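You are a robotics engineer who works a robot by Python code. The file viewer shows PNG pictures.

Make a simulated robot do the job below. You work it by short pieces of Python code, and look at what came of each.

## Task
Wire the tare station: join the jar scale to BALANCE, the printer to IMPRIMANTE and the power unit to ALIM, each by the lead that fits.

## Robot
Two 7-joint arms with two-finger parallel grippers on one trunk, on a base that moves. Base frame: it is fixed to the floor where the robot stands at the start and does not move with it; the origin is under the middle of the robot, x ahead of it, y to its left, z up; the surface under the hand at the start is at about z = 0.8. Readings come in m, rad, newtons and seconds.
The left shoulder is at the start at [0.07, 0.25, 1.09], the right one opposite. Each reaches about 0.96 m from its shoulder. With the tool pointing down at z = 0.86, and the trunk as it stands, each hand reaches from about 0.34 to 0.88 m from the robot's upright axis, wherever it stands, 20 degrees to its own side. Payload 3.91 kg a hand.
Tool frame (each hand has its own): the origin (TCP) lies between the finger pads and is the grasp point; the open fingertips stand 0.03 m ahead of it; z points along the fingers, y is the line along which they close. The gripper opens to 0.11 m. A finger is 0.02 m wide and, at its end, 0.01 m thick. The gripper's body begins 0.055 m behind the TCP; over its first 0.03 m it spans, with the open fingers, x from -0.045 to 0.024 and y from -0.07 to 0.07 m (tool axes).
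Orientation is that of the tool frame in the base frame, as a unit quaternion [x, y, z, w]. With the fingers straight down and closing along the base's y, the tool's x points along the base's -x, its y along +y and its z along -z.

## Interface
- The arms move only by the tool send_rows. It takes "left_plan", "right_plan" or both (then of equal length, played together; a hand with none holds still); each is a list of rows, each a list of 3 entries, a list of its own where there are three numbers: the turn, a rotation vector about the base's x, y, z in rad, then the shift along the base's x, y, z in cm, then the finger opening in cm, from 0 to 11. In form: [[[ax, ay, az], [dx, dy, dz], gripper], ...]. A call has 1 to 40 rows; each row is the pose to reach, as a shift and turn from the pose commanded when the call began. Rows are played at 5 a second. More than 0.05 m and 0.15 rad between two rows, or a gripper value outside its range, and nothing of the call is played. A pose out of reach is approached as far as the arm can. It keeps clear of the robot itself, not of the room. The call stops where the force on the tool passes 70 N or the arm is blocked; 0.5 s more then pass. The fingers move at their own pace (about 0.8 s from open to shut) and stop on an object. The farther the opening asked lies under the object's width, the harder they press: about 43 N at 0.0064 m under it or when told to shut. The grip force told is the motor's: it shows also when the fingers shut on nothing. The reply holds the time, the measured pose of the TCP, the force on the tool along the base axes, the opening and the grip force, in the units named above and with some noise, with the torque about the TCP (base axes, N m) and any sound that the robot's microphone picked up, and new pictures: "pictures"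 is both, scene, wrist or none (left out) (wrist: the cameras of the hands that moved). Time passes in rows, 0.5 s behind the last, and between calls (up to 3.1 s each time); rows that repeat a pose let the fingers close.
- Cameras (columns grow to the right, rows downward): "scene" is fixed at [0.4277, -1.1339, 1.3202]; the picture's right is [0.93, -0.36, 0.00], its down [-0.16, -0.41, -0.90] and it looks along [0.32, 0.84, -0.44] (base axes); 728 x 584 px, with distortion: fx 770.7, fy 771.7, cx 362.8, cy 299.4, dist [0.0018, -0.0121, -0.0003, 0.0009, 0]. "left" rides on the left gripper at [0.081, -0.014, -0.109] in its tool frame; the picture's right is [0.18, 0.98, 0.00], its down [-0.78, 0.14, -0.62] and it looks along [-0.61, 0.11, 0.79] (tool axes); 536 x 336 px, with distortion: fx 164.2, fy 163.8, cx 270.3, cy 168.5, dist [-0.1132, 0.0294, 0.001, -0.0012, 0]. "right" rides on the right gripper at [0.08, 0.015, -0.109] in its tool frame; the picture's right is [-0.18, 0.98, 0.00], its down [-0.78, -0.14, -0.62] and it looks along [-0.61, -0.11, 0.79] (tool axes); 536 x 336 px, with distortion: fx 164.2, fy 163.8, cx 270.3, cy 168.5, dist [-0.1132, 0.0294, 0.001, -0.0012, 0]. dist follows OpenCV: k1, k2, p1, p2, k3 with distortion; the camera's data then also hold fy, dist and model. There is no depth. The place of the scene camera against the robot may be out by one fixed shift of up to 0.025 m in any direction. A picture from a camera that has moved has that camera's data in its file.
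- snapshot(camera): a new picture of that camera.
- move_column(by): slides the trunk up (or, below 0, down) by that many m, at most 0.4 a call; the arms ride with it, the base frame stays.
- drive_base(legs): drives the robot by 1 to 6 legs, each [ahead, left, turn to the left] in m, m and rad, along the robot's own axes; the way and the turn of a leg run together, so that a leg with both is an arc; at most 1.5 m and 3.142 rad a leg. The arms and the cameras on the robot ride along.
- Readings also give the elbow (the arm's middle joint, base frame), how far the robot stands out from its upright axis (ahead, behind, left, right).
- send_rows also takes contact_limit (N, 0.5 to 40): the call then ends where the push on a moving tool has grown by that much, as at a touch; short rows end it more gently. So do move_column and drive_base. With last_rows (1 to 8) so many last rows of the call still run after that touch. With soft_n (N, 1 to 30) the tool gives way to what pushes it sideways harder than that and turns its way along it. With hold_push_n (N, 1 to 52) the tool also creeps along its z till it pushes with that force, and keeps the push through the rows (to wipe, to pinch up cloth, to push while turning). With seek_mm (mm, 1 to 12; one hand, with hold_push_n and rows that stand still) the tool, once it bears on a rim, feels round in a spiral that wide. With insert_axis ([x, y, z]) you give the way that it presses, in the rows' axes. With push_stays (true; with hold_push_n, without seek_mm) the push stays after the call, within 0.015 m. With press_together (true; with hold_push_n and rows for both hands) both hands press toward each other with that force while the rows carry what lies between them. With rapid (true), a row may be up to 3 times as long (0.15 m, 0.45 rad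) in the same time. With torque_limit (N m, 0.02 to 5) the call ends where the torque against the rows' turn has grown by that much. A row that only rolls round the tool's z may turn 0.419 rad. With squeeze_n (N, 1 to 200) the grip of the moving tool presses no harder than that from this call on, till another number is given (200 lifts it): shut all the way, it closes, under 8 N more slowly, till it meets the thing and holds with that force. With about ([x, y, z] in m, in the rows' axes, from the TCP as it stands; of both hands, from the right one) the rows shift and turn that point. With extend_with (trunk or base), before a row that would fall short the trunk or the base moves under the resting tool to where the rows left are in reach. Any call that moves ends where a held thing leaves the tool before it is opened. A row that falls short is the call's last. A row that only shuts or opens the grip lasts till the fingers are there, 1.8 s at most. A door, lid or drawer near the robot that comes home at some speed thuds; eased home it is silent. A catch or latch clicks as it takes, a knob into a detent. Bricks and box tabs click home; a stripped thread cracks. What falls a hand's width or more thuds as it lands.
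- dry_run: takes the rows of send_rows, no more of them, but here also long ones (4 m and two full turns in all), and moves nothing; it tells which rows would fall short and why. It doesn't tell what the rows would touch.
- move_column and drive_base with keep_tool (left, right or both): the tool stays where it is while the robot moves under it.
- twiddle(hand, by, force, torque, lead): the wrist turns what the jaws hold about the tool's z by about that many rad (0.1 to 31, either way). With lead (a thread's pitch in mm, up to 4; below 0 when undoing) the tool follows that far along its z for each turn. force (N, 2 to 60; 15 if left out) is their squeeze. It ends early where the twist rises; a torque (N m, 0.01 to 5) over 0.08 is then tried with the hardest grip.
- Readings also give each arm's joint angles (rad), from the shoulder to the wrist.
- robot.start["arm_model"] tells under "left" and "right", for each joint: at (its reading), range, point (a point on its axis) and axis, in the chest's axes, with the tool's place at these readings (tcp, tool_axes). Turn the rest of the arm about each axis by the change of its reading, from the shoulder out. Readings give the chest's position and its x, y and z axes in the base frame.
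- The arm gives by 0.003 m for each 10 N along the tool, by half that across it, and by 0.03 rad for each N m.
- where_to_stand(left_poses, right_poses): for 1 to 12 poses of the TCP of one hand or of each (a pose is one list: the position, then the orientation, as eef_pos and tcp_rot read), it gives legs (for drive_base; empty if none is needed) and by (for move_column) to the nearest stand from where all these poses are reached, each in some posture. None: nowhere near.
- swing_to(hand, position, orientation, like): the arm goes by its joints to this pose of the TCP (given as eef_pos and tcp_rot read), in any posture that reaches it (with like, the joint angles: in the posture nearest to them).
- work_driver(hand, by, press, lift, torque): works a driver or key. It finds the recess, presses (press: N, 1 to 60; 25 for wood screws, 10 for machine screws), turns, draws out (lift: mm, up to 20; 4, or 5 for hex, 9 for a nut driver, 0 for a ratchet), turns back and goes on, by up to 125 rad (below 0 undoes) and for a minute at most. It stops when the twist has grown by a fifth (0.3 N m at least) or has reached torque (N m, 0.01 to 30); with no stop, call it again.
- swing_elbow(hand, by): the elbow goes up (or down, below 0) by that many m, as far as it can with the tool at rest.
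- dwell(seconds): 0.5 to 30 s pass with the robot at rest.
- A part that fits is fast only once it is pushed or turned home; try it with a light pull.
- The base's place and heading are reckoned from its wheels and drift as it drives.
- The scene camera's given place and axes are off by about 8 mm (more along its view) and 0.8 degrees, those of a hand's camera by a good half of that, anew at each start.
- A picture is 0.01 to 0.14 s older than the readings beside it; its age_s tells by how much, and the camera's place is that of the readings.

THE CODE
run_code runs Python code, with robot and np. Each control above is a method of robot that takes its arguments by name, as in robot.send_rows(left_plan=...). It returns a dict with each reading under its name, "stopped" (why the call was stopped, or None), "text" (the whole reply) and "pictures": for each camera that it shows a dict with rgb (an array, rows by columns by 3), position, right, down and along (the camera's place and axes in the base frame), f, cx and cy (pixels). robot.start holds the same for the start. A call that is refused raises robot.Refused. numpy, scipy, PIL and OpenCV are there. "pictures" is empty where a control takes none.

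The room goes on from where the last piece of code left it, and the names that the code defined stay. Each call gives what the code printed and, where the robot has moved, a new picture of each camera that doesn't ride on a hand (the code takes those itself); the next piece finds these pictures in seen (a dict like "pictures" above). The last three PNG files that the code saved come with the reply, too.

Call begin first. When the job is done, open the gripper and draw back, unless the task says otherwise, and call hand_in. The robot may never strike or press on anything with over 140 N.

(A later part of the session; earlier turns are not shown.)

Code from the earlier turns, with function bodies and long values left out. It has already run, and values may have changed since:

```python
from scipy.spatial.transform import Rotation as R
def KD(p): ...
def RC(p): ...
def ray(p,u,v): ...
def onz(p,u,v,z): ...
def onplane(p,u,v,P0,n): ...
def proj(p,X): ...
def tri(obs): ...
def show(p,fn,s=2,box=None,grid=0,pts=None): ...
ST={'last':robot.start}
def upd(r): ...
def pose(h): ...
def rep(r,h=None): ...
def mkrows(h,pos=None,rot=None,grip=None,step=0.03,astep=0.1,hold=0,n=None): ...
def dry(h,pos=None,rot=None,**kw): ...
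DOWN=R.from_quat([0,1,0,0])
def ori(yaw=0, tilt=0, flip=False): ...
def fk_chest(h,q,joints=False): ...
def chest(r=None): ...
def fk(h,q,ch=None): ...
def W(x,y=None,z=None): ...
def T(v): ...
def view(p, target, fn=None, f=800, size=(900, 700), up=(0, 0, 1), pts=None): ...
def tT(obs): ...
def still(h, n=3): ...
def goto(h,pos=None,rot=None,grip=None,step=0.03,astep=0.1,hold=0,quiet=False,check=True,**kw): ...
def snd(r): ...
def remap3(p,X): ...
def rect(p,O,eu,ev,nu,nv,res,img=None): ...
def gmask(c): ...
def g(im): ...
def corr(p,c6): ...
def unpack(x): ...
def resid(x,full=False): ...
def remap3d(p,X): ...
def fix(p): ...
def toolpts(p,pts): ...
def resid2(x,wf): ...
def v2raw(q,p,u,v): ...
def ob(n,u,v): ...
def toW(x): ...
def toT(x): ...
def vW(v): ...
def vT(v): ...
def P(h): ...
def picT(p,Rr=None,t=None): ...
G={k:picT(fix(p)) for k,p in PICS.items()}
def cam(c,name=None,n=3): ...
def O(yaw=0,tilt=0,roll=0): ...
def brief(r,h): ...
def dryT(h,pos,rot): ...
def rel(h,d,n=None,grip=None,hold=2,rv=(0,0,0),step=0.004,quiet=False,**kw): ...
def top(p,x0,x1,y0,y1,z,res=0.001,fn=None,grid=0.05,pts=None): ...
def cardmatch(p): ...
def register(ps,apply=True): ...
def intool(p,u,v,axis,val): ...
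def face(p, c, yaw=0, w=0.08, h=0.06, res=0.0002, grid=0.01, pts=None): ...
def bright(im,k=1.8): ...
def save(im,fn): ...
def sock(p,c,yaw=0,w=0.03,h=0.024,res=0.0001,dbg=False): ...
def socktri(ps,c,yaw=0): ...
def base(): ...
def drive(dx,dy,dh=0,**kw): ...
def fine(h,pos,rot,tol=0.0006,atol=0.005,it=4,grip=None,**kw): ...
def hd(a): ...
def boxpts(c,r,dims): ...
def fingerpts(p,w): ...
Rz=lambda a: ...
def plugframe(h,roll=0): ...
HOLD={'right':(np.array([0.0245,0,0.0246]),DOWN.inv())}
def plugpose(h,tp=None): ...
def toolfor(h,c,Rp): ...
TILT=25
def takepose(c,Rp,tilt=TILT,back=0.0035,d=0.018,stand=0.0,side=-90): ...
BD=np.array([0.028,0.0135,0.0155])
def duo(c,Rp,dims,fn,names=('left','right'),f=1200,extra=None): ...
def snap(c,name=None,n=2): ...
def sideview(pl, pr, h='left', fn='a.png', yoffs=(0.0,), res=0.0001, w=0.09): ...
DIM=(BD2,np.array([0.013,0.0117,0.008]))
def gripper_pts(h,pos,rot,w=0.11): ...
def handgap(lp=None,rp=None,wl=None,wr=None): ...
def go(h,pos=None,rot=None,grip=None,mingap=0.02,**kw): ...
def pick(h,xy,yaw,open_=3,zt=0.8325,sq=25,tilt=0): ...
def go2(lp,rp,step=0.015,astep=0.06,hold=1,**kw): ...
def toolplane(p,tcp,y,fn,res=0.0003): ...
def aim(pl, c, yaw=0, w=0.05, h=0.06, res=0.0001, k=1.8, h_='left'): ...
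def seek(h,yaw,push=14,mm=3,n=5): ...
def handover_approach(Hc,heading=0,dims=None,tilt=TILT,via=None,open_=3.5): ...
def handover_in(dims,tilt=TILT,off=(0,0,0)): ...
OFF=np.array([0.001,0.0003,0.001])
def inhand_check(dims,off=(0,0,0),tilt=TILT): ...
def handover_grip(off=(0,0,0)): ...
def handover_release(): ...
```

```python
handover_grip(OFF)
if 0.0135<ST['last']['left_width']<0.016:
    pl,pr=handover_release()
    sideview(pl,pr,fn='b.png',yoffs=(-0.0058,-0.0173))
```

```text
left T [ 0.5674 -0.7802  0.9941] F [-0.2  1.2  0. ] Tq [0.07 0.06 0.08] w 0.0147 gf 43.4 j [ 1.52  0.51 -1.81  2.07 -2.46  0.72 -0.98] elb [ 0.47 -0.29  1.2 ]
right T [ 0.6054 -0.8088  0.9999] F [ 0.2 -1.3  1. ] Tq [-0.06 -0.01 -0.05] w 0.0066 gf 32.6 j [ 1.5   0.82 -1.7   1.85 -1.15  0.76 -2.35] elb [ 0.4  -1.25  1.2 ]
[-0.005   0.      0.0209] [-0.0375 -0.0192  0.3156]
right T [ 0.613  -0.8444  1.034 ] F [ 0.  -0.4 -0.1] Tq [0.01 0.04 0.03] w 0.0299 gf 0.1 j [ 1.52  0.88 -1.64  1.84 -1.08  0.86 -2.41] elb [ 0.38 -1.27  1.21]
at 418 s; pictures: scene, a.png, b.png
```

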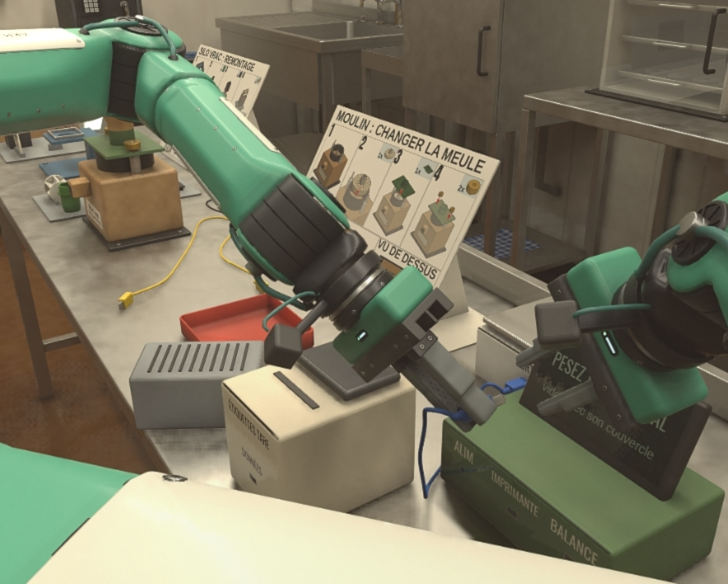

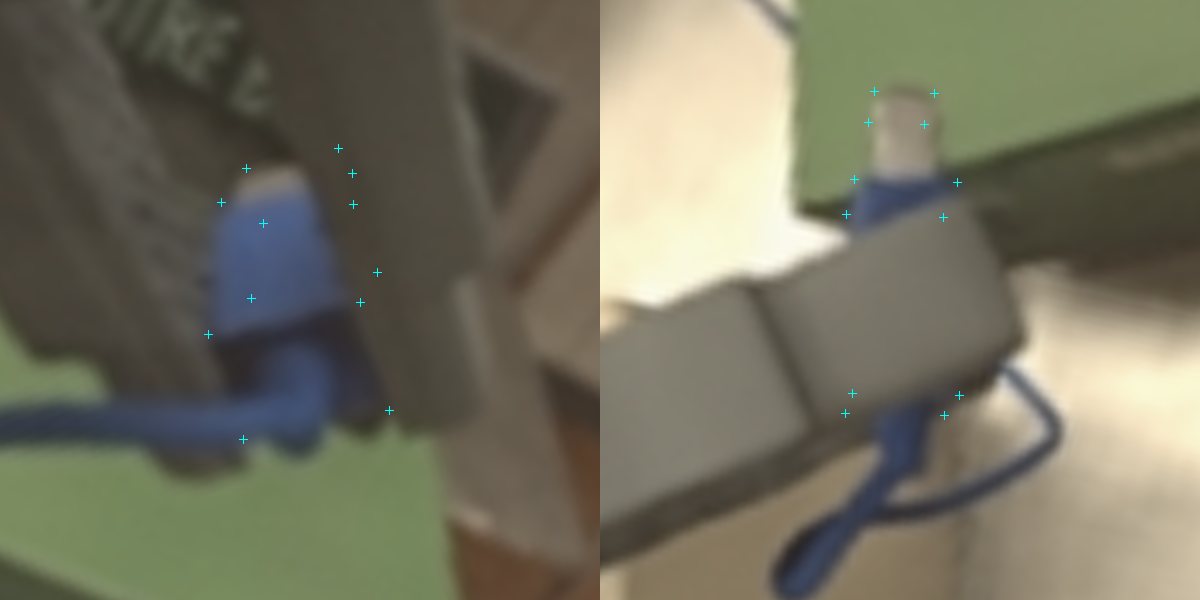

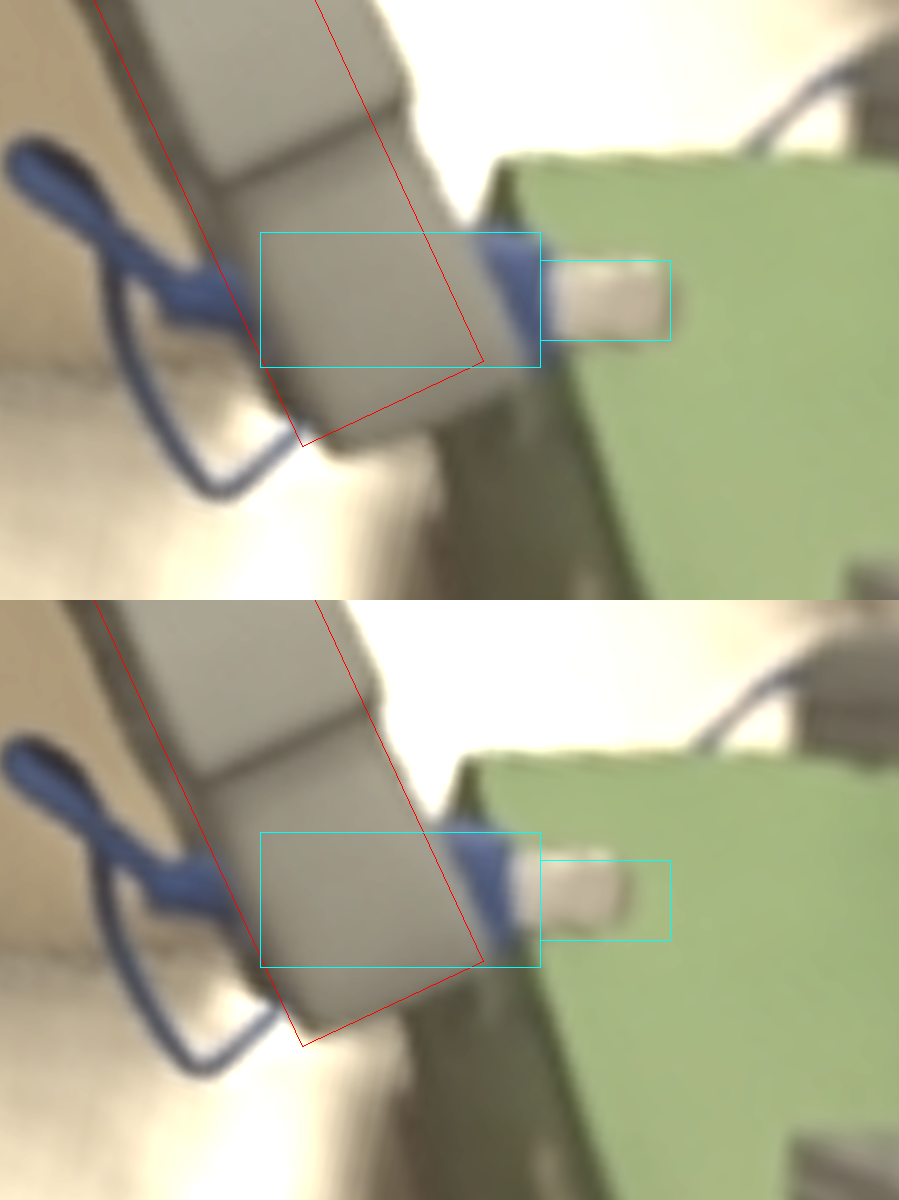

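```python
go('right',[0.52,-1.08,1.15],O(0,0,20),quiet=True)
go('left',*toolfor('left',[0.575,-0.845,0.96],plugframe(0,0)),step=0.012,astep=0.06,quiet=True)
go('left',*toolfor('left',[0.58,-0.856,0.905],plugframe(0,0)),step=0.01,hold=2,contact_limit=4)
upd(robot.dwell(seconds=0.5)); pl=cam('left','lb1',4)
go('left',*toolfor('left',[0.590,-0.857,0.838],plugframe(0,0)),step=0.006,hold=2,contact_limit=4)
upd(robot.dwell(seconds=0.5)); pl=cam('left','lb2',5)
save(np.hstack([aim(G['lb1'],[0.637,-0.858,0.839],w=0.07,h=0.09,k=1.8),aim(pl,[0.637,-0.858,0.839],w=0.07,h=0.09,k=1.8)]),'a.png'); show(pl,'b.png',2)
```

```text
left T [ 0.5669 -0.8549  0.9208] F [ 0.4 -0.2 -0.2] Tq [-0.03  0.03  0.  ] w 0.0147 gf 43.2 j [ 1.69 -0.08 -2.01  1.68 -1.96  1.21 -1.24] elb [ 0.51 -0.52  1.26]
left T [ 0.5762 -0.8583  0.8555] F [ 0.2 -0.4 -0.2] Tq [0.   0.02 0.04] w 0.0147 gf 43.4 j [ 1.58 -0.11 -2.09  1.57 -2.05  1.14 -1.23] elb [ 0.51 -0.53  1.21]
tip [ 0.609  -0.8541  0.9058] gap 0.028 hit [ 0.637  -0.8542  0.9059] plug rpy [-0.2 -0.2 -0.1]
tip [ 0.6184 -0.8575  0.8399] gap 0.0186 hit [ 0.637  -0.8575  0.84  ] plug rpy [-0.1 -0.2 -0.2]
at 432 s; pictures: scene, a.png, b.png
```

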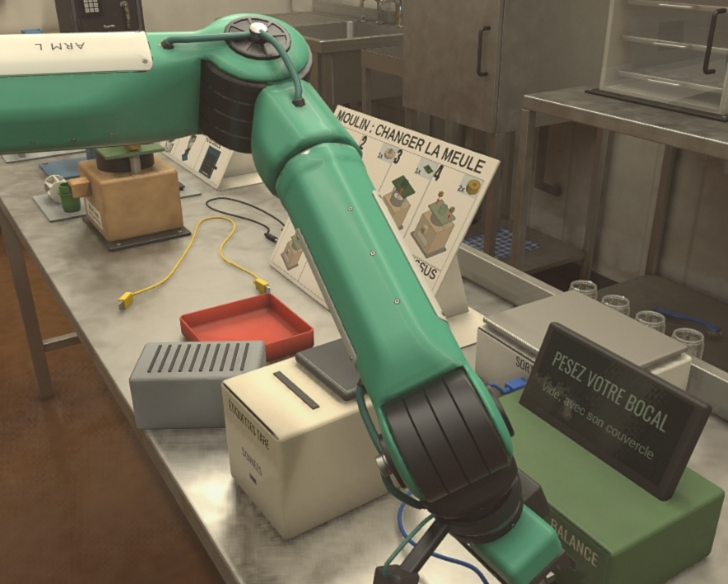

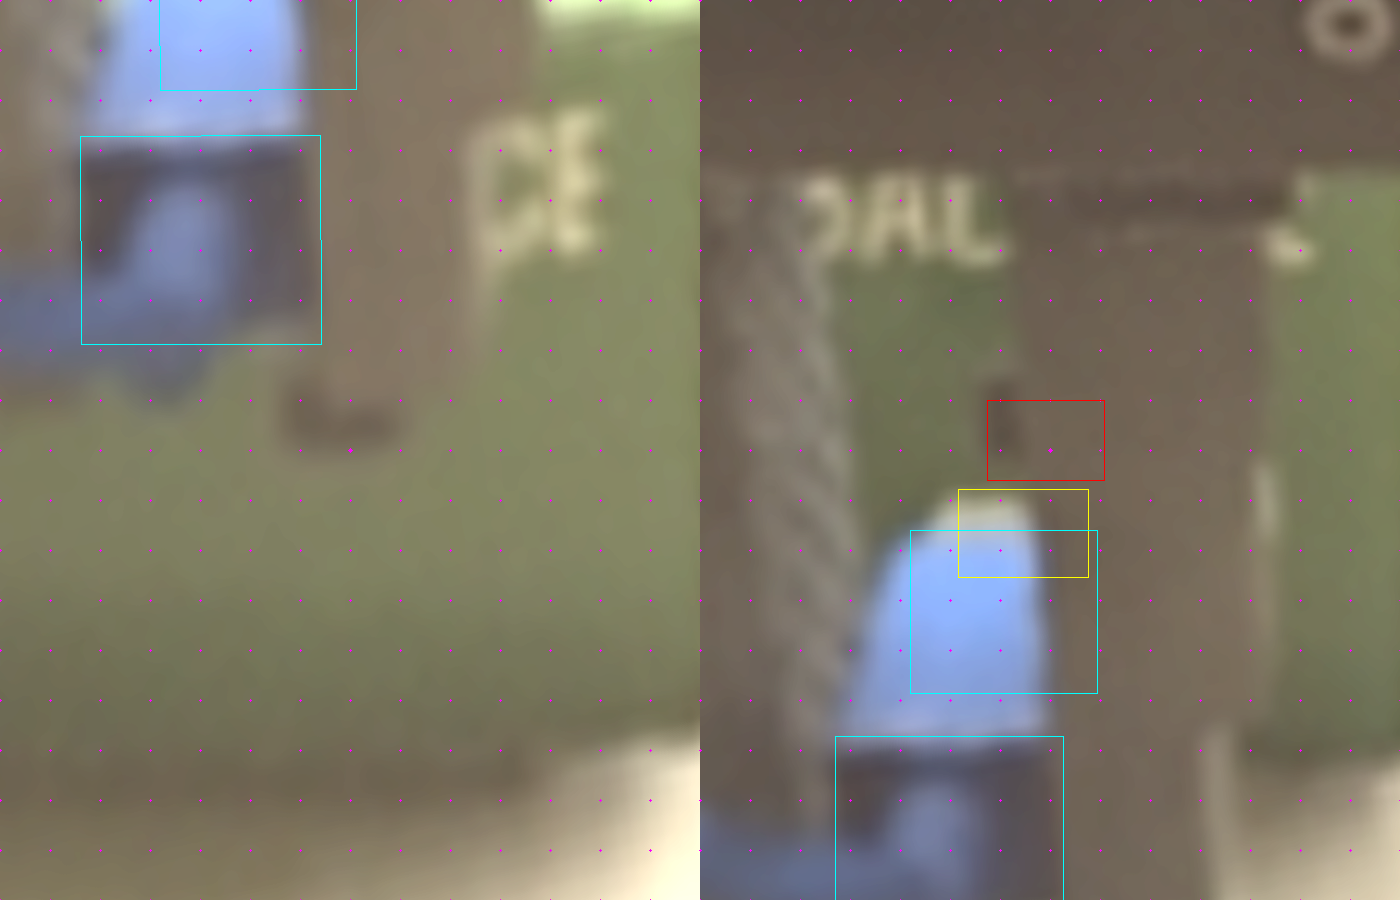

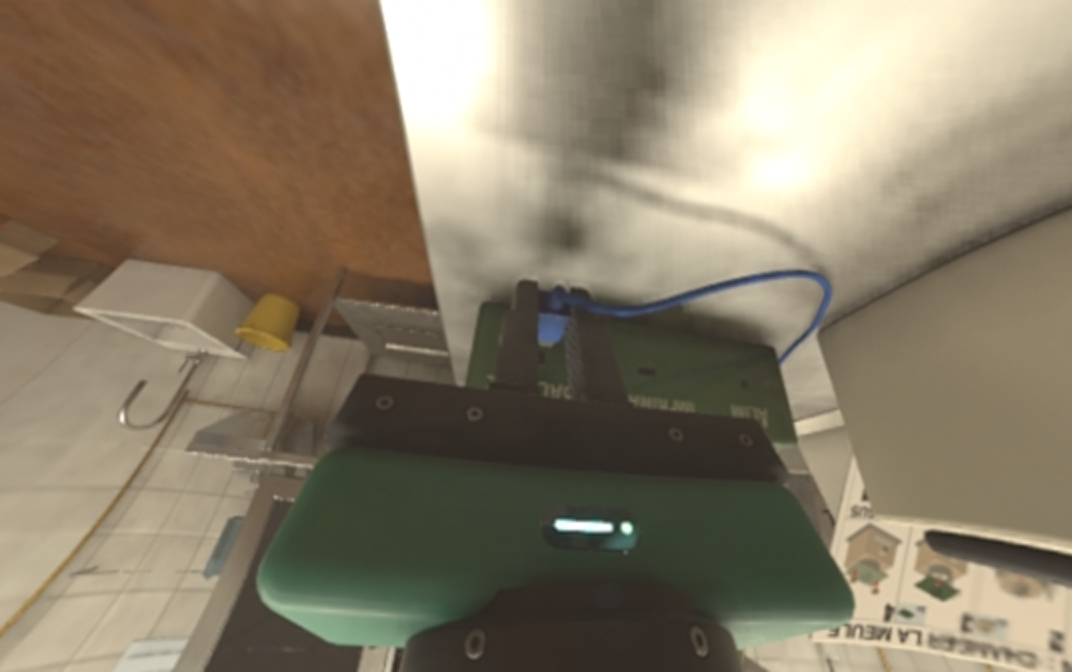

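```python
r=rel('left',[0.012,-0.0004,0.0018],step=0.002,hold=3,contact_limit=4)
upd(robot.dwell(seconds=0.5)); pl=cam('left','lb3',5)
save(aim(pl,[0.637,-0.858,0.839],w=0.07,h=0.09,k=2.0),'a.png')
```

```text
left T [ 0.5886 -0.858   0.8572] F [ 0.1 -0.1 -0.4] Tq [-0.01 -0.03  0.01] w 0.0147 gf 43.0 j [ 1.58 -0.11 -2.09  1.54 -2.04  1.13 -1.26] elb [ 0.51 -0.53  1.21]
tip [ 0.6281 -0.857   0.841 ] gap 0.0089 hit [ 0.637 -0.857  0.841] plug rpy [-0.1 -0.1 -0.1]
at 435 s; pictures: scene, a.png
```

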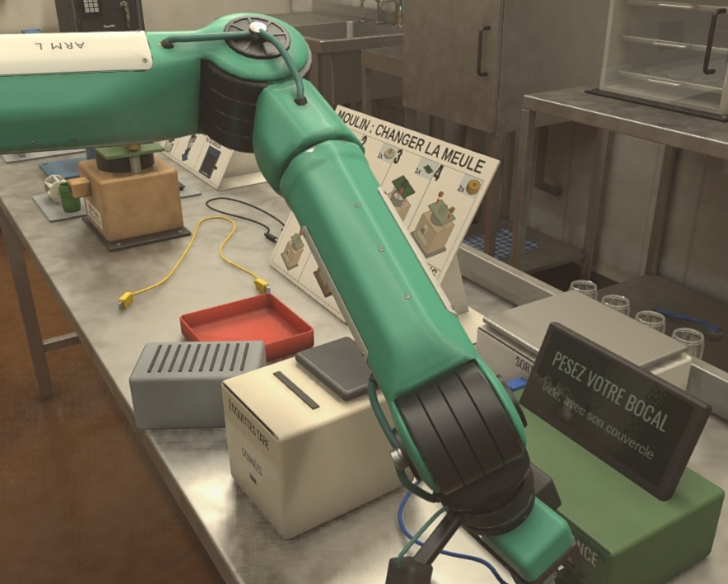

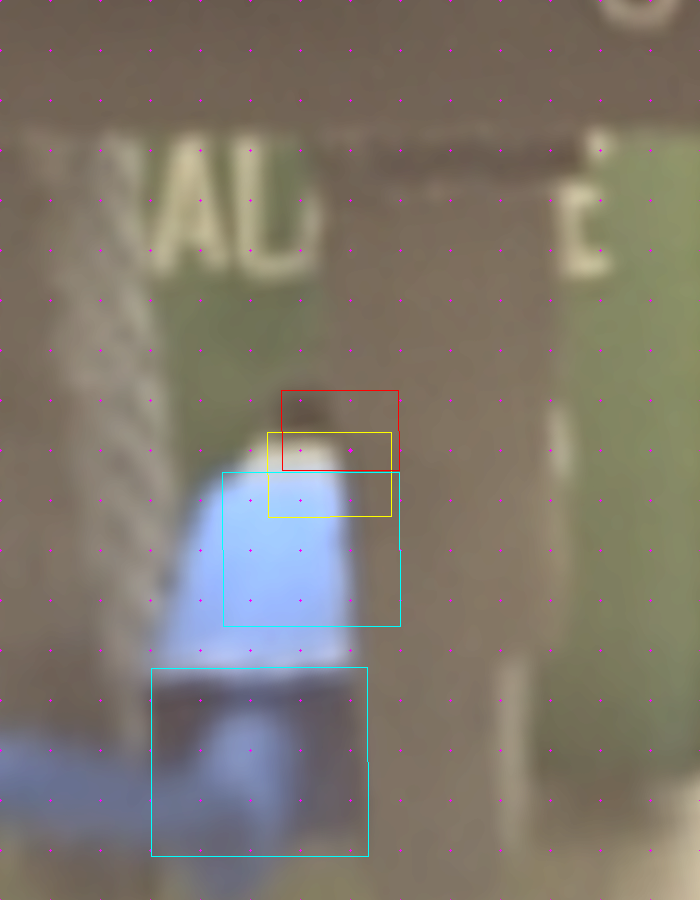

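```python
x0=P('left')[0][0]
r=rel('left',[0.014,-0.0006,0],step=0.001,hold=2,contact_limit=4)
print('advance',P('left')[0][0]-x0)
r=seek('left',0)
print('total',P('left')[0][0]-x0)
upd(robot.dwell(seconds=0.5)); pl=cam('left','lb4',5)
save(aim(pl,[0.637,-0.858,0.839],w=0.07,h=0.09,k=2.0),'a.png')
```

```text
left T [ 0.6025 -0.8585  0.8566] F [-1.6 -0.  -0.2] Tq [-0.    0.14  0.02] w 0.0147 gf 43.0 j [ 1.57 -0.1  -2.08  1.51 -2.02  1.12 -1.31] elb [ 0.51 -0.53  1.21]
advance 0.014049084861753602
left T [ 0.6115 -0.8578  0.8575] F [-6.1  0.3 -0.1] Tq [0.   0.01 0.  ] w 0.0147 gf 42.9 j [ 1.57 -0.1  -2.07  1.47 -1.99  1.11 -1.35] elb [ 0.51 -0.53  1.21]
STOPPED stopped in row 5 (left hand): it sank and bears again, or is held from two sides; the commanded pose is now the measured one
moved mm (along,left,up) [9.  0.7 0.9]
["left joints allow a turn about the tool's z of: [1.745, -4.887]", 'the left tool went since the first touch: [0.0066, 0.0007, 0.0006]', 'stopped in row 5 (left hand): it sank and bears again, or is held from two sides; the commanded pose is now the measured one']
total 0.02302372969538713
tip [ 0.6514 -0.8585  0.8399] gap -0.0144 hit [ 0.637  -0.8585  0.8402] plug rpy [-0.1  1.1  0. ]
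at 442 s; pictures: scene, a.png
```

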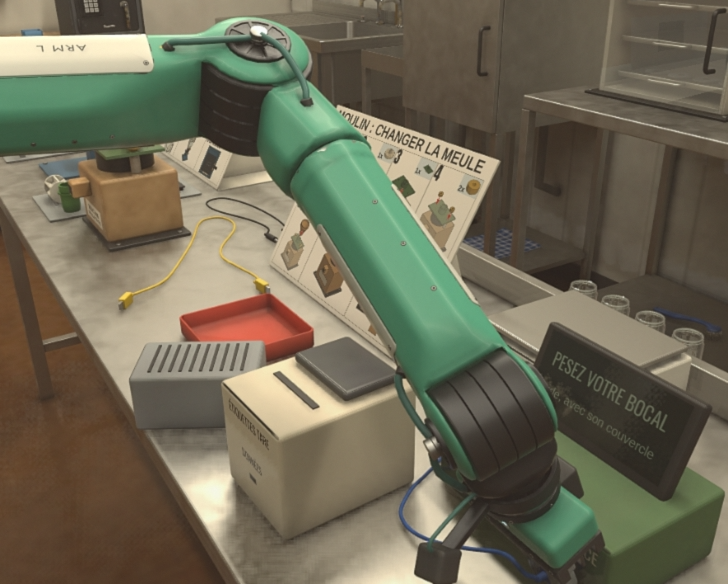

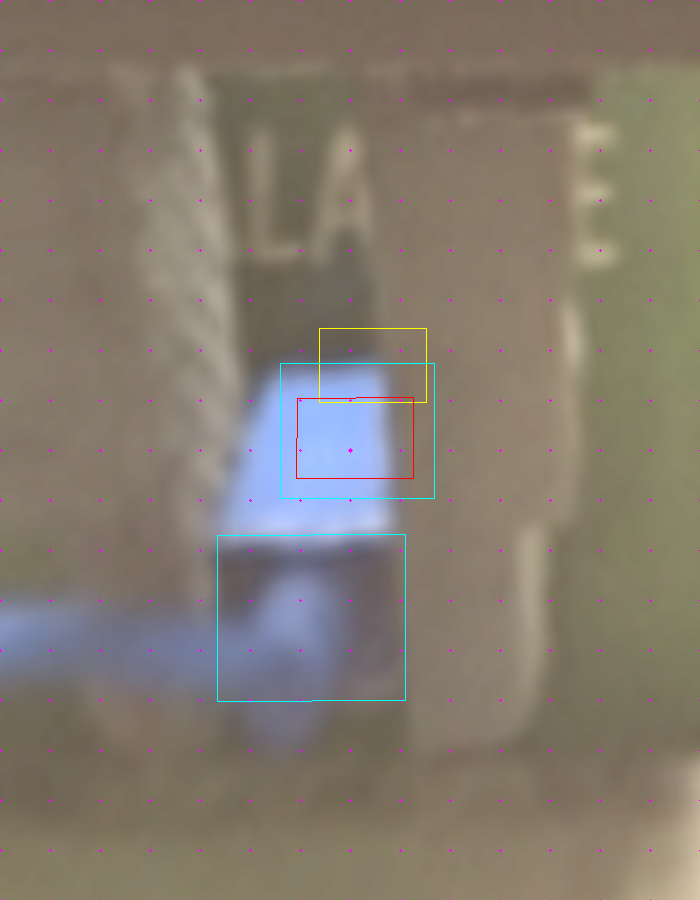

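```python
r=upd(robot.dwell(seconds=0.5)); brief(r,'left')
for d in (-0.001,-0.001,-0.001):
    r=rel('left',[d,0,0],step=0.001,hold=4)
    if vT(r['left_mean force'])[0]>5: break
```

```text
left T [ 0.6115 -0.8578  0.8574] F [ 2.8 -1.1  0.2] Tq [-0.04 -0.08 -0.02] w 0.0147 gf 42.9 j [ 1.57 -0.1  -2.07  1.48 -1.99  1.11 -1.35] elb [ 0.51 -0.53  1.21]
left T [ 0.6115 -0.8578  0.8573] F [ 4.8 -0.9  0. ] Tq [-0.03 -0.09 -0.04] w 0.0147 gf 42.6 j [ 1.57 -0.1  -2.08  1.48 -1.99  1.11 -1.34] elb [ 0.51 -0.53  1.21]
left T [ 0.6114 -0.8577  0.8573] F [ 6.8 -1.6  0.1] Tq [-0.01 -0.12 -0.04] w 0.0147 gf 42.5 j [ 1.57 -0.1  -2.08  1.48 -2.    1.11 -1.34] elb [ 0.51 -0.53  1.21]
at 445 s; pictures: scene
```

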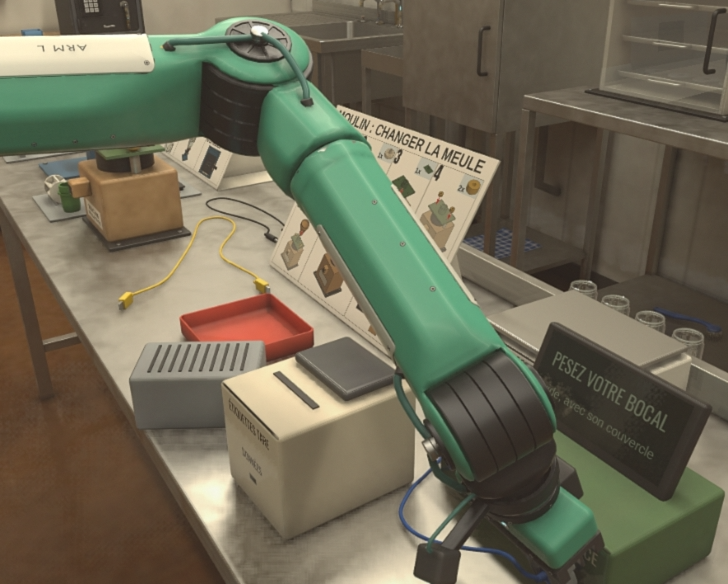

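```python
for i in range(8):
    r=rel('left',[0.0015,0,0],step=0.001,hold=3)
    if vT(r['left_mean force'])[0]<-14.5: break
```

```text
left T [ 0.6115 -0.8578  0.8573] F [3.  0.8 0.6] Tq [-0.01 -0.11  0.03] w 0.0147 gf 43.0 j [ 1.57 -0.11 -2.08  1.47 -1.99  1.11 -1.35] elb [ 0.51 -0.53  1.21]
left T [ 0.6115 -0.8578  0.8574] F [2.5 0.5 0.8] Tq [ 0.04 -0.12  0.04] w 0.0147 gf 43.1 j [ 1.57 -0.1  -2.07  1.47 -1.99  1.11 -1.35] elb [ 0.51 -0.53  1.21]
left T [ 0.6115 -0.8577  0.8575] F [-1.4 -0.7  0.4] Tq [-0.05 -0.02 -0.01] w 0.0147 gf 42.8 j [ 1.57 -0.1  -2.07  1.47 -1.99  1.11 -1.35] elb [ 0.51 -0.53  1.21]
left T [ 0.6116 -0.8577  0.8576] F [-7.3 -0.2  0.4] Tq [0.04 0.08 0.01] w 0.0147 gf 43.0 j [ 1.57 -0.1  -2.07  1.47 -1.98  1.11 -1.36] elb [ 0.51 -0.53  1.21]
left T [ 0.6102 -0.8583  0.8582] F [-8.9  1.5  0.9] Tq [0.03 0.1  0.04] w 0.0147 gf 42.8 j [ 1.57 -0.1  -2.07  1.46 -1.98  1.11 -1.36] elb [ 0.51 -0.53  1.21]
  >> heard: snap
left T [ 0.6107 -0.8583  0.8582] F [-9.4  0.8  0.8] Tq [0.05 0.1  0.05] w 0.0147 gf 43.3 j [ 1.57 -0.1  -2.07  1.46 -1.98  1.11 -1.37] elb [ 0.51 -0.53  1.21]
left T [ 0.6137 -0.8576  0.8576] F [-12.3   2.    3.3] Tq [0.03 0.06 0.05] w 0.0147 gf 42.5 j [ 1.57 -0.1  -2.07  1.45 -1.98  1.11 -1.37] elb [ 0.51 -0.53  1.21]
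left T [ 0.6138 -0.8576  0.8576] F [-15.4   2.2   3.1] Tq [0.01 0.07 0.1 ] w 0.0147 gf 43.5 j [ 1.56 -0.1  -2.07  1.45 -1.97  1.11 -1.38] elb [ 0.51 -0.53  1.21]
at 454 s; pictures: scene
```

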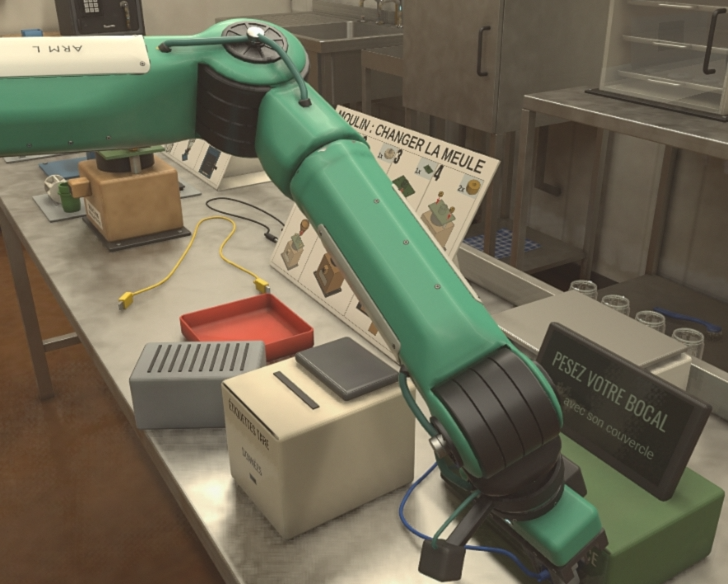

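```python
def letgo(h,yaw,back=0.005,up=(-0.01,0,0.05)):
    r=rel(h,list(-hd(yaw)*back),step=0.001,hold=3)
    r=rel(h,[0,0,0],grip=3.0,hold=4)
    r=rel(h,list(Rz(yaw).apply(up)),step=0.005,hold=1,contact_limit=4)
letgo('left',0)
r=rel('left',[-0.02,0.02,0.04],step=0.008,hold=2,grip=8,contact_limit=6)
pl=cam('left','lb5',4); view(pl,[0.62,-0.80,0.84],'a.png',f=700)
go('left',[0.52,-0.62,1.14],O(0,15),quiet=True)
s=cam('scene'); show(s,'b.png',3,box=(380,340,728,584))
```

```text
left T [ 0.6138 -0.8577  0.8574] F [-7.4  2.2  2.7] Tq [ 0.01 -0.03  0.06] w 0.0147 gf 43.4 j [ 1.57 -0.11 -2.07  1.46 -1.98  1.11 -1.36] elb [ 0.51 -0.53  1.21]
left T [ 0.6126 -0.8585  0.8569] F [-0.   0.1 -0.2] Tq [-0.02 -0.03  0.01] w 0.0297 gf 0.0 j [ 1.57 -0.1  -2.07  1.46 -1.98  1.11 -1.36] elb [ 0.51 -0.53  1.21]
left T [ 0.603  -0.859   0.9085] F [-0.2  0.  -0.2] Tq [-0.03 -0.   -0.01] w 0.0297 gf 0.1 j [ 1.65 -0.08 -2.02  1.54 -1.93  1.17 -1.36] elb [ 0.51 -0.52  1.24]
left T [ 0.586  -0.8383  0.9458] F [-0.4 -0.   0.2] Tq [0.02 0.02 0.01] w 0.0806 gf 0.1 j [ 1.72 -0.02 -1.98  1.68 -1.91  1.21 -1.31] elb [ 0.51 -0.5   1.27]
at 465 s; pictures: scene, a.png, b.png
```

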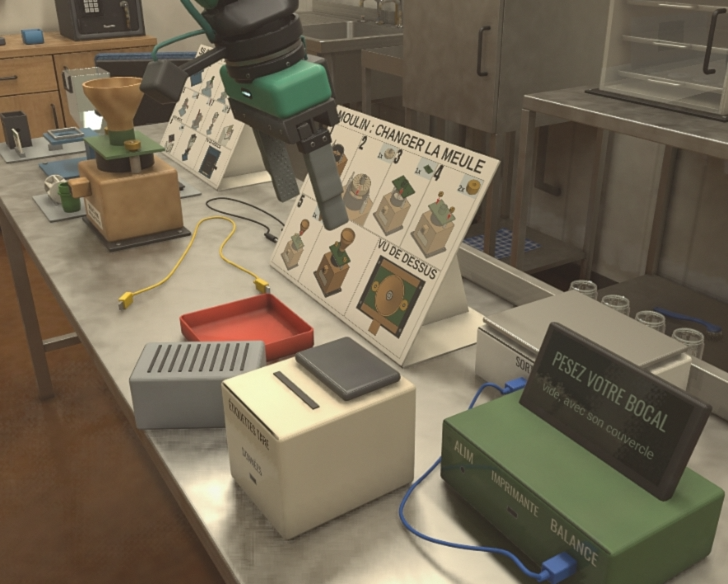

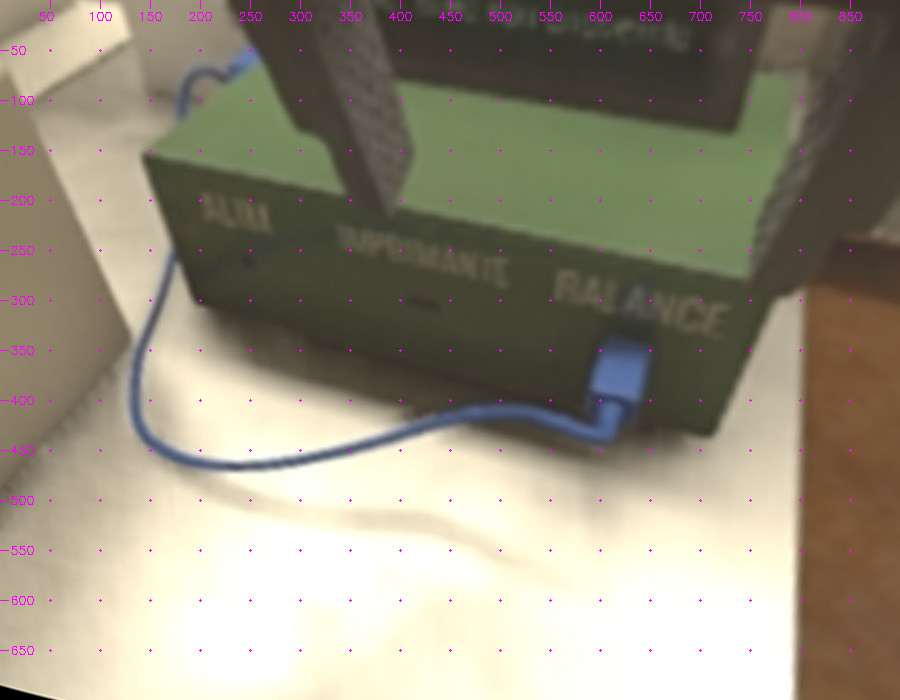

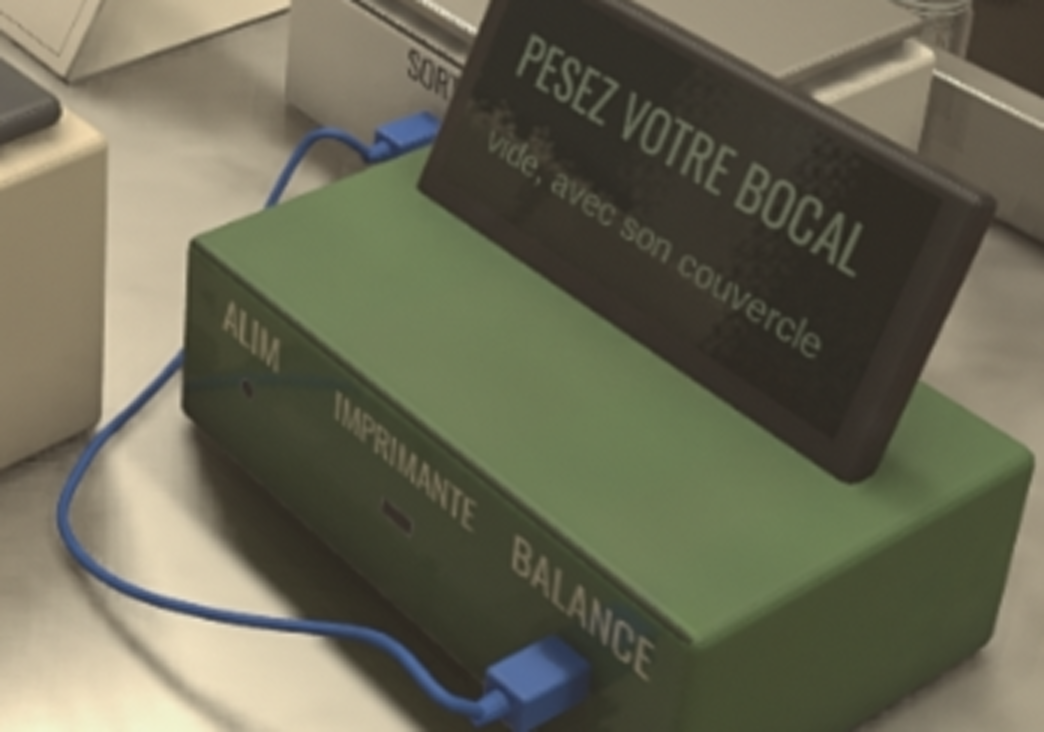

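```python
go('left',[0.50,-0.45,1.22],O(0,15),grip=3.5,quiet=True)
go('right',[0.52,-0.92,1.16],O(0,30),grip=6,quiet=True)
drive(-0.08,0); drive(0,0.66)
go('right',[0.60,-0.25,1.08],O(-10,45),hold=2,quiet=True); upd(robot.dwell(seconds=0.5)); p2=cam('right'); register([p2],True); p2=cam('right'); register([p2],False)
print(base())
go('right',[0.665,-0.17,0.93],O(-85,0),grip=2.4,quiet=True)
go('right',[0.677,-0.185,0.885],O(-85,0),hold=2); upd(robot.dwell(seconds=0.5)); p=cam('right','yb1',4)
top(p,0.63,0.72,-0.17,-0.07,0.816,res=0.00015,fn='a.png',grid=0.01)
```

```text
base (array([-0.0418, -0.7193]), np.float64(-0.0019460595826849027)) None
base (array([-0.0404, -0.0617]), np.float64(-0.40301651617426154)) None
matches [65] dx,dy,dyaw [0.0016 0.0159 0.0089] res 0.07780598183991572
matches [65] dx,dy,dyaw [-0.     -0.      0.0003] res 0.06838994207912208
(array([-0.04  , -0.0707]), np.float64(-0.9137759901379808))
right T [ 0.6781 -0.1868  0.8858] F [ 0.5  0.1 -0.7] Tq [-0.01 -0.01  0.02] w 0.0236 gf 0.0 j [ 1.36  0.31 -1.58  1.11 -1.72  1.41 -0.87] elb [ 0.41 -0.44  1.14]
at 483 s; pictures: scene, a.png
```

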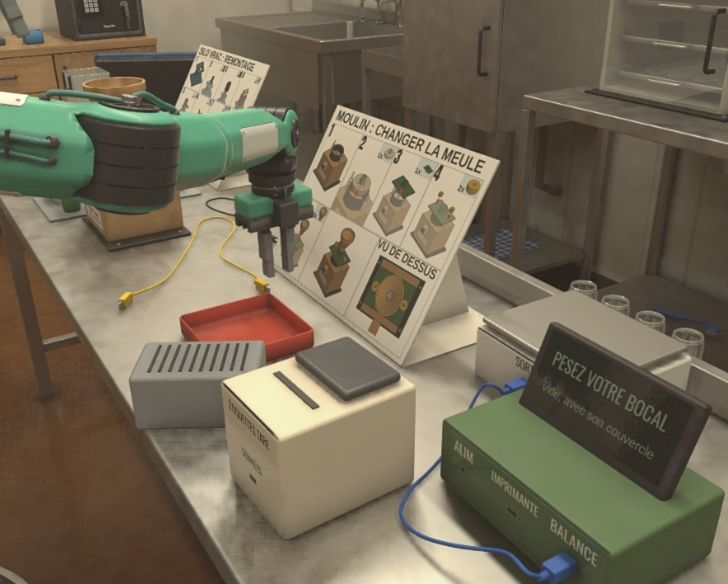

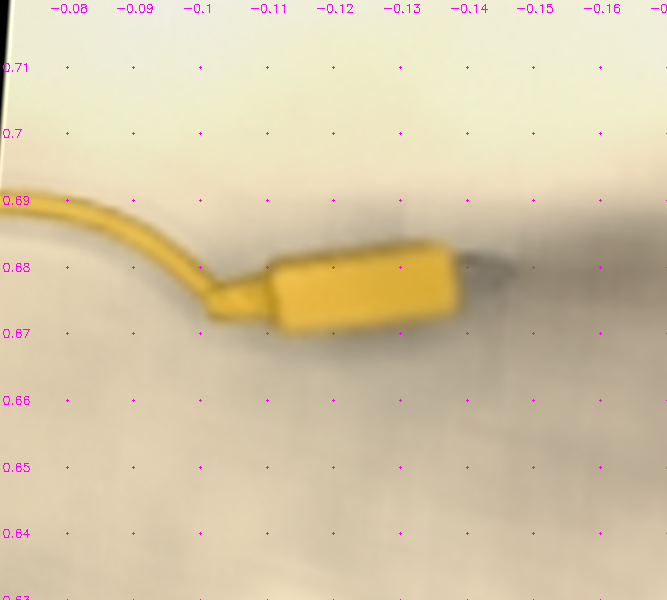

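```python
YD=np.array([0.028,0.0105,0.016]); YD2=np.array([0.028,0.016,0.0105]); YN=np.array([0.009,0.012,0.0045])
pc=np.array([0.6768,-0.1249,0]); ph=-83.5
t=pc+hd(ph)*0.0248
fine('right',t+[0,0,0.852],O(ph,0),it=2)
r=go('right',t+[0,0,0.8325],O(ph,0),step=0.003,hold=2,contact_limit=4); upd(robot.dwell(seconds=0.5))
p=cam('right',n=4)
pts=np.vstack([boxpts(pc+[0,0,0.808],Rz(ph),YD),fingerpts(p,0.0236)])
view(p,pc+[0,-0.015,0.812],'a.png',f=1500,up=hd(ph),pts=pts); print(p['tcp'][1].inv().apply(pc+[0,0,0.808]-p['tcp'][0]))
```

```text
fine right d mm [ 0.6  1.  -0.6] drot deg [ 0.08 -0.08 -0.21] F [-0.2 -0.1  0.5] it 2
right T [ 0.677  -0.1496  0.8325] F [-0.1  0.5  0.1] Tq [ 0.    0.   -0.03] w 0.0236 gf 0.1 j [ 1.3   0.21 -1.61  0.99 -1.75  1.34 -0.89] elb [ 0.41 -0.39  1.11]
[0.0251 0.0031 0.0258]
at 488 s; pictures: scene, a.png
```

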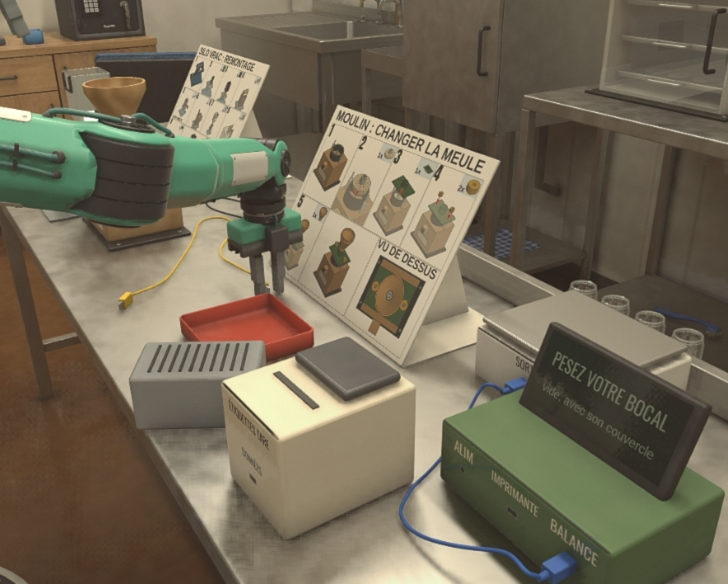

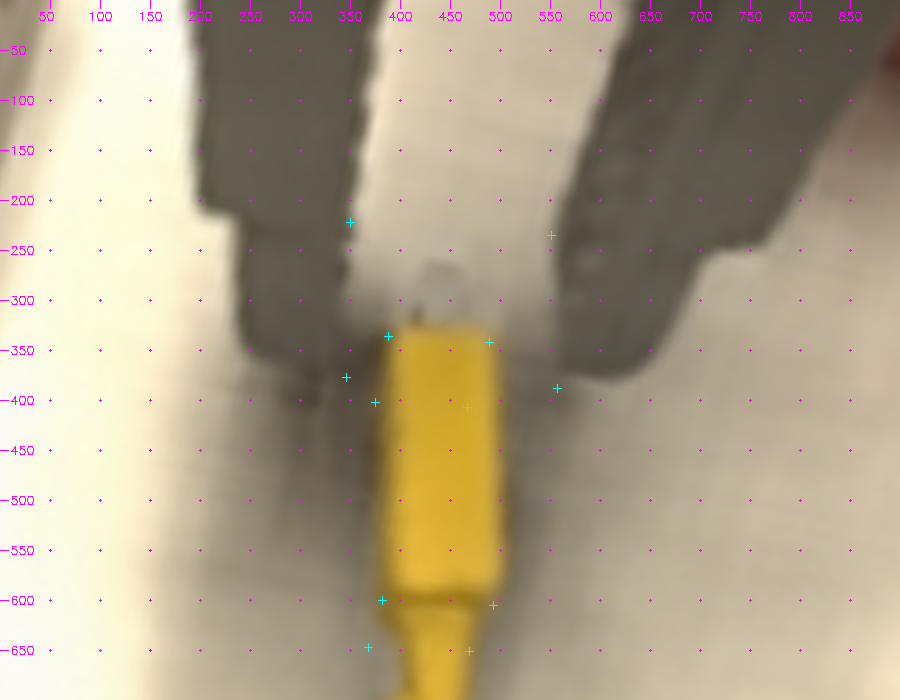

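```python
r=rel('right',list(hd(ph+90)*0.002+hd(ph)*0.0004),step=0.001,hold=3)
r=rel('right',[0,0,0],grip=0,hold=6,squeeze_n=30)
p=cam('right',n=4); view(p,pc+[0,-0.015,0.812],'a.png',f=1500,up=hd(ph))
HOLD['right']=(np.array([0.0243,0,0.025]),DOWN.inv())
r=rel('right',[0,0,0.04],step=0.006,hold=2)
p=cam('right',n=4); c,Rp=plugpose('right',p['tcp']); duo(c,Rp,YD,'b.png',(p,),f=1500)
```

```text
right T [ 0.6804 -0.1497  0.8351] F [-0.   0.3  0.4] Tq [0.   0.01 0.01] w 0.0236 gf 0.1 j [ 1.3   0.2  -1.61  0.98 -1.74  1.35 -0.9 ] elb [ 0.41 -0.39  1.11]
right T [ 0.6807 -0.1499  0.8347] F [-0.  0.  0.] Tq [0.   0.02 0.01] w 0.0036 gf 27.2 j [ 1.3   0.2  -1.61  0.97 -1.74  1.35 -0.91] elb [ 0.41 -0.39  1.11]
right T [ 0.6806 -0.1503  0.8747] F [ 0.3 -0.  -0.2] Tq [-0.01  0.01  0.  ] w 0.0036 gf 26.7 j [ 1.35  0.23 -1.59  1.04 -1.72  1.4  -0.88] elb [ 0.41 -0.4   1.13]
at 493 s; pictures: scene, a.png, b.png
```

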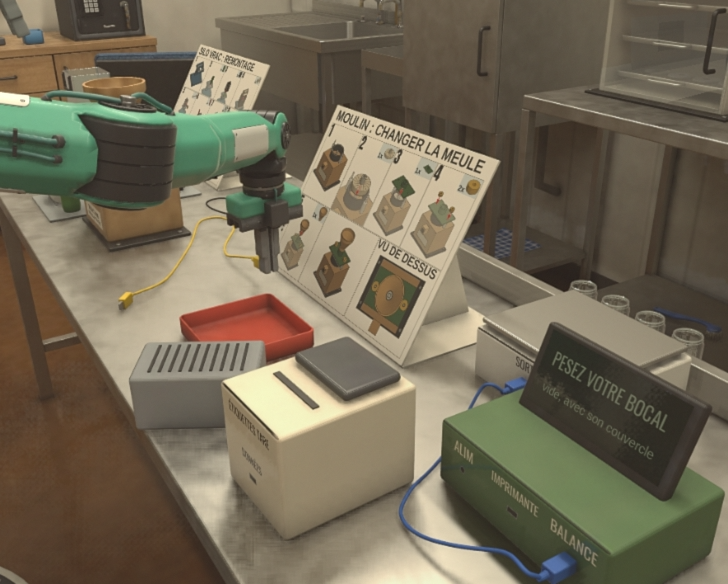

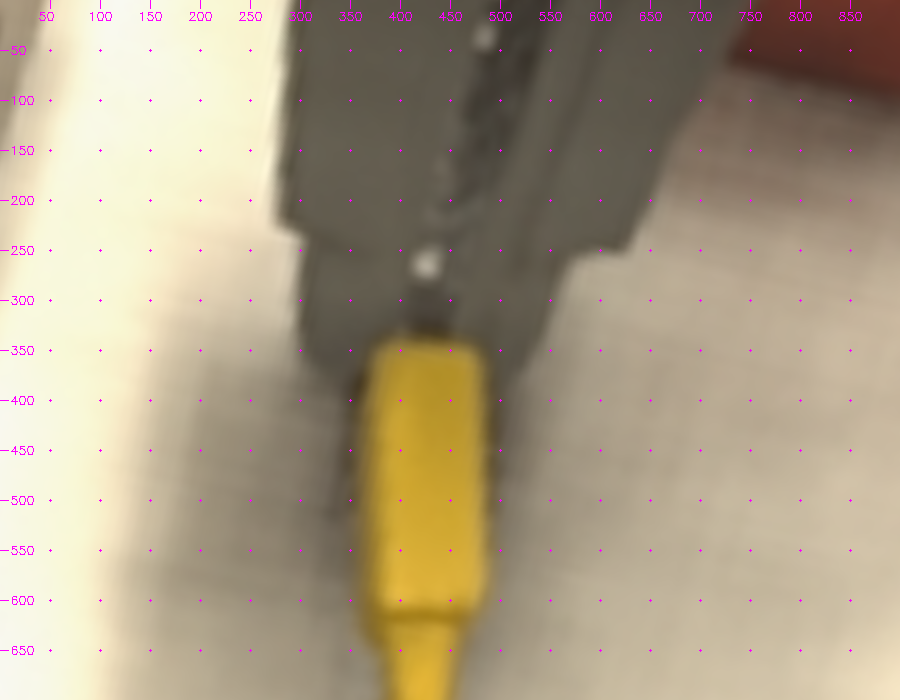

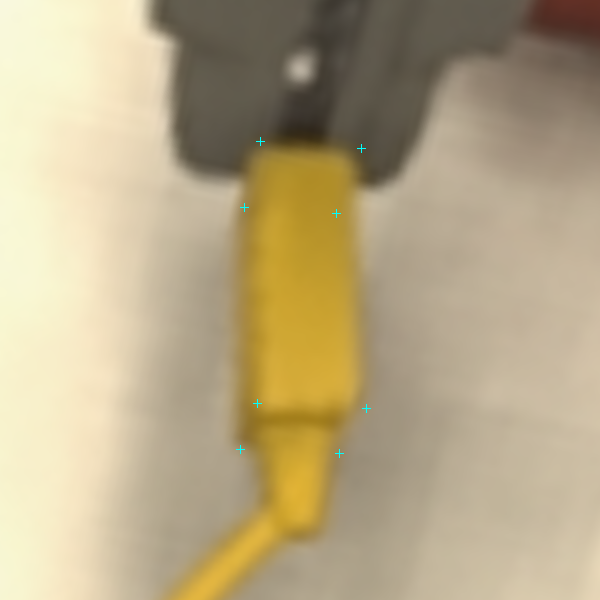

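```python
HOLD['right']=(np.array([0.0248,0,0.0255]),DOWN.inv()); DIM=(YD2,YN)
go('right',*toolfor('right',[0.64,-0.08,0.94],plugframe(-60,0)),step=0.012,astep=0.06,quiet=True)
handover_approach(np.array([0.60,-0.03,0.98]),0,YD,via=([0.49,0.12,1.16],O(0,22,-35)))
```

```text
right T [ 0.6246 -0.0475  0.9992] F [ 0.4  0.1 -0.3] Tq [-0.02  0.   -0.04] w 0.0036 gf 26.6 j [ 1.23  0.39 -1.24  1.4  -1.42  1.08 -2.32] elb [ 0.38 -0.47  1.1 ]
left T [0.5683 0.0122 1.0231] F [ 0.2 -0.2 -0. ] Tq [ 0.01  0.02 -0.01] w 0.0348 gf 0.0 j [ 1.63  0.84 -1.84  1.98 -1.9   0.5  -1.62] elb [0.32 0.46 1.23]
at 506 s; pictures: scene, a.png, b.png
```

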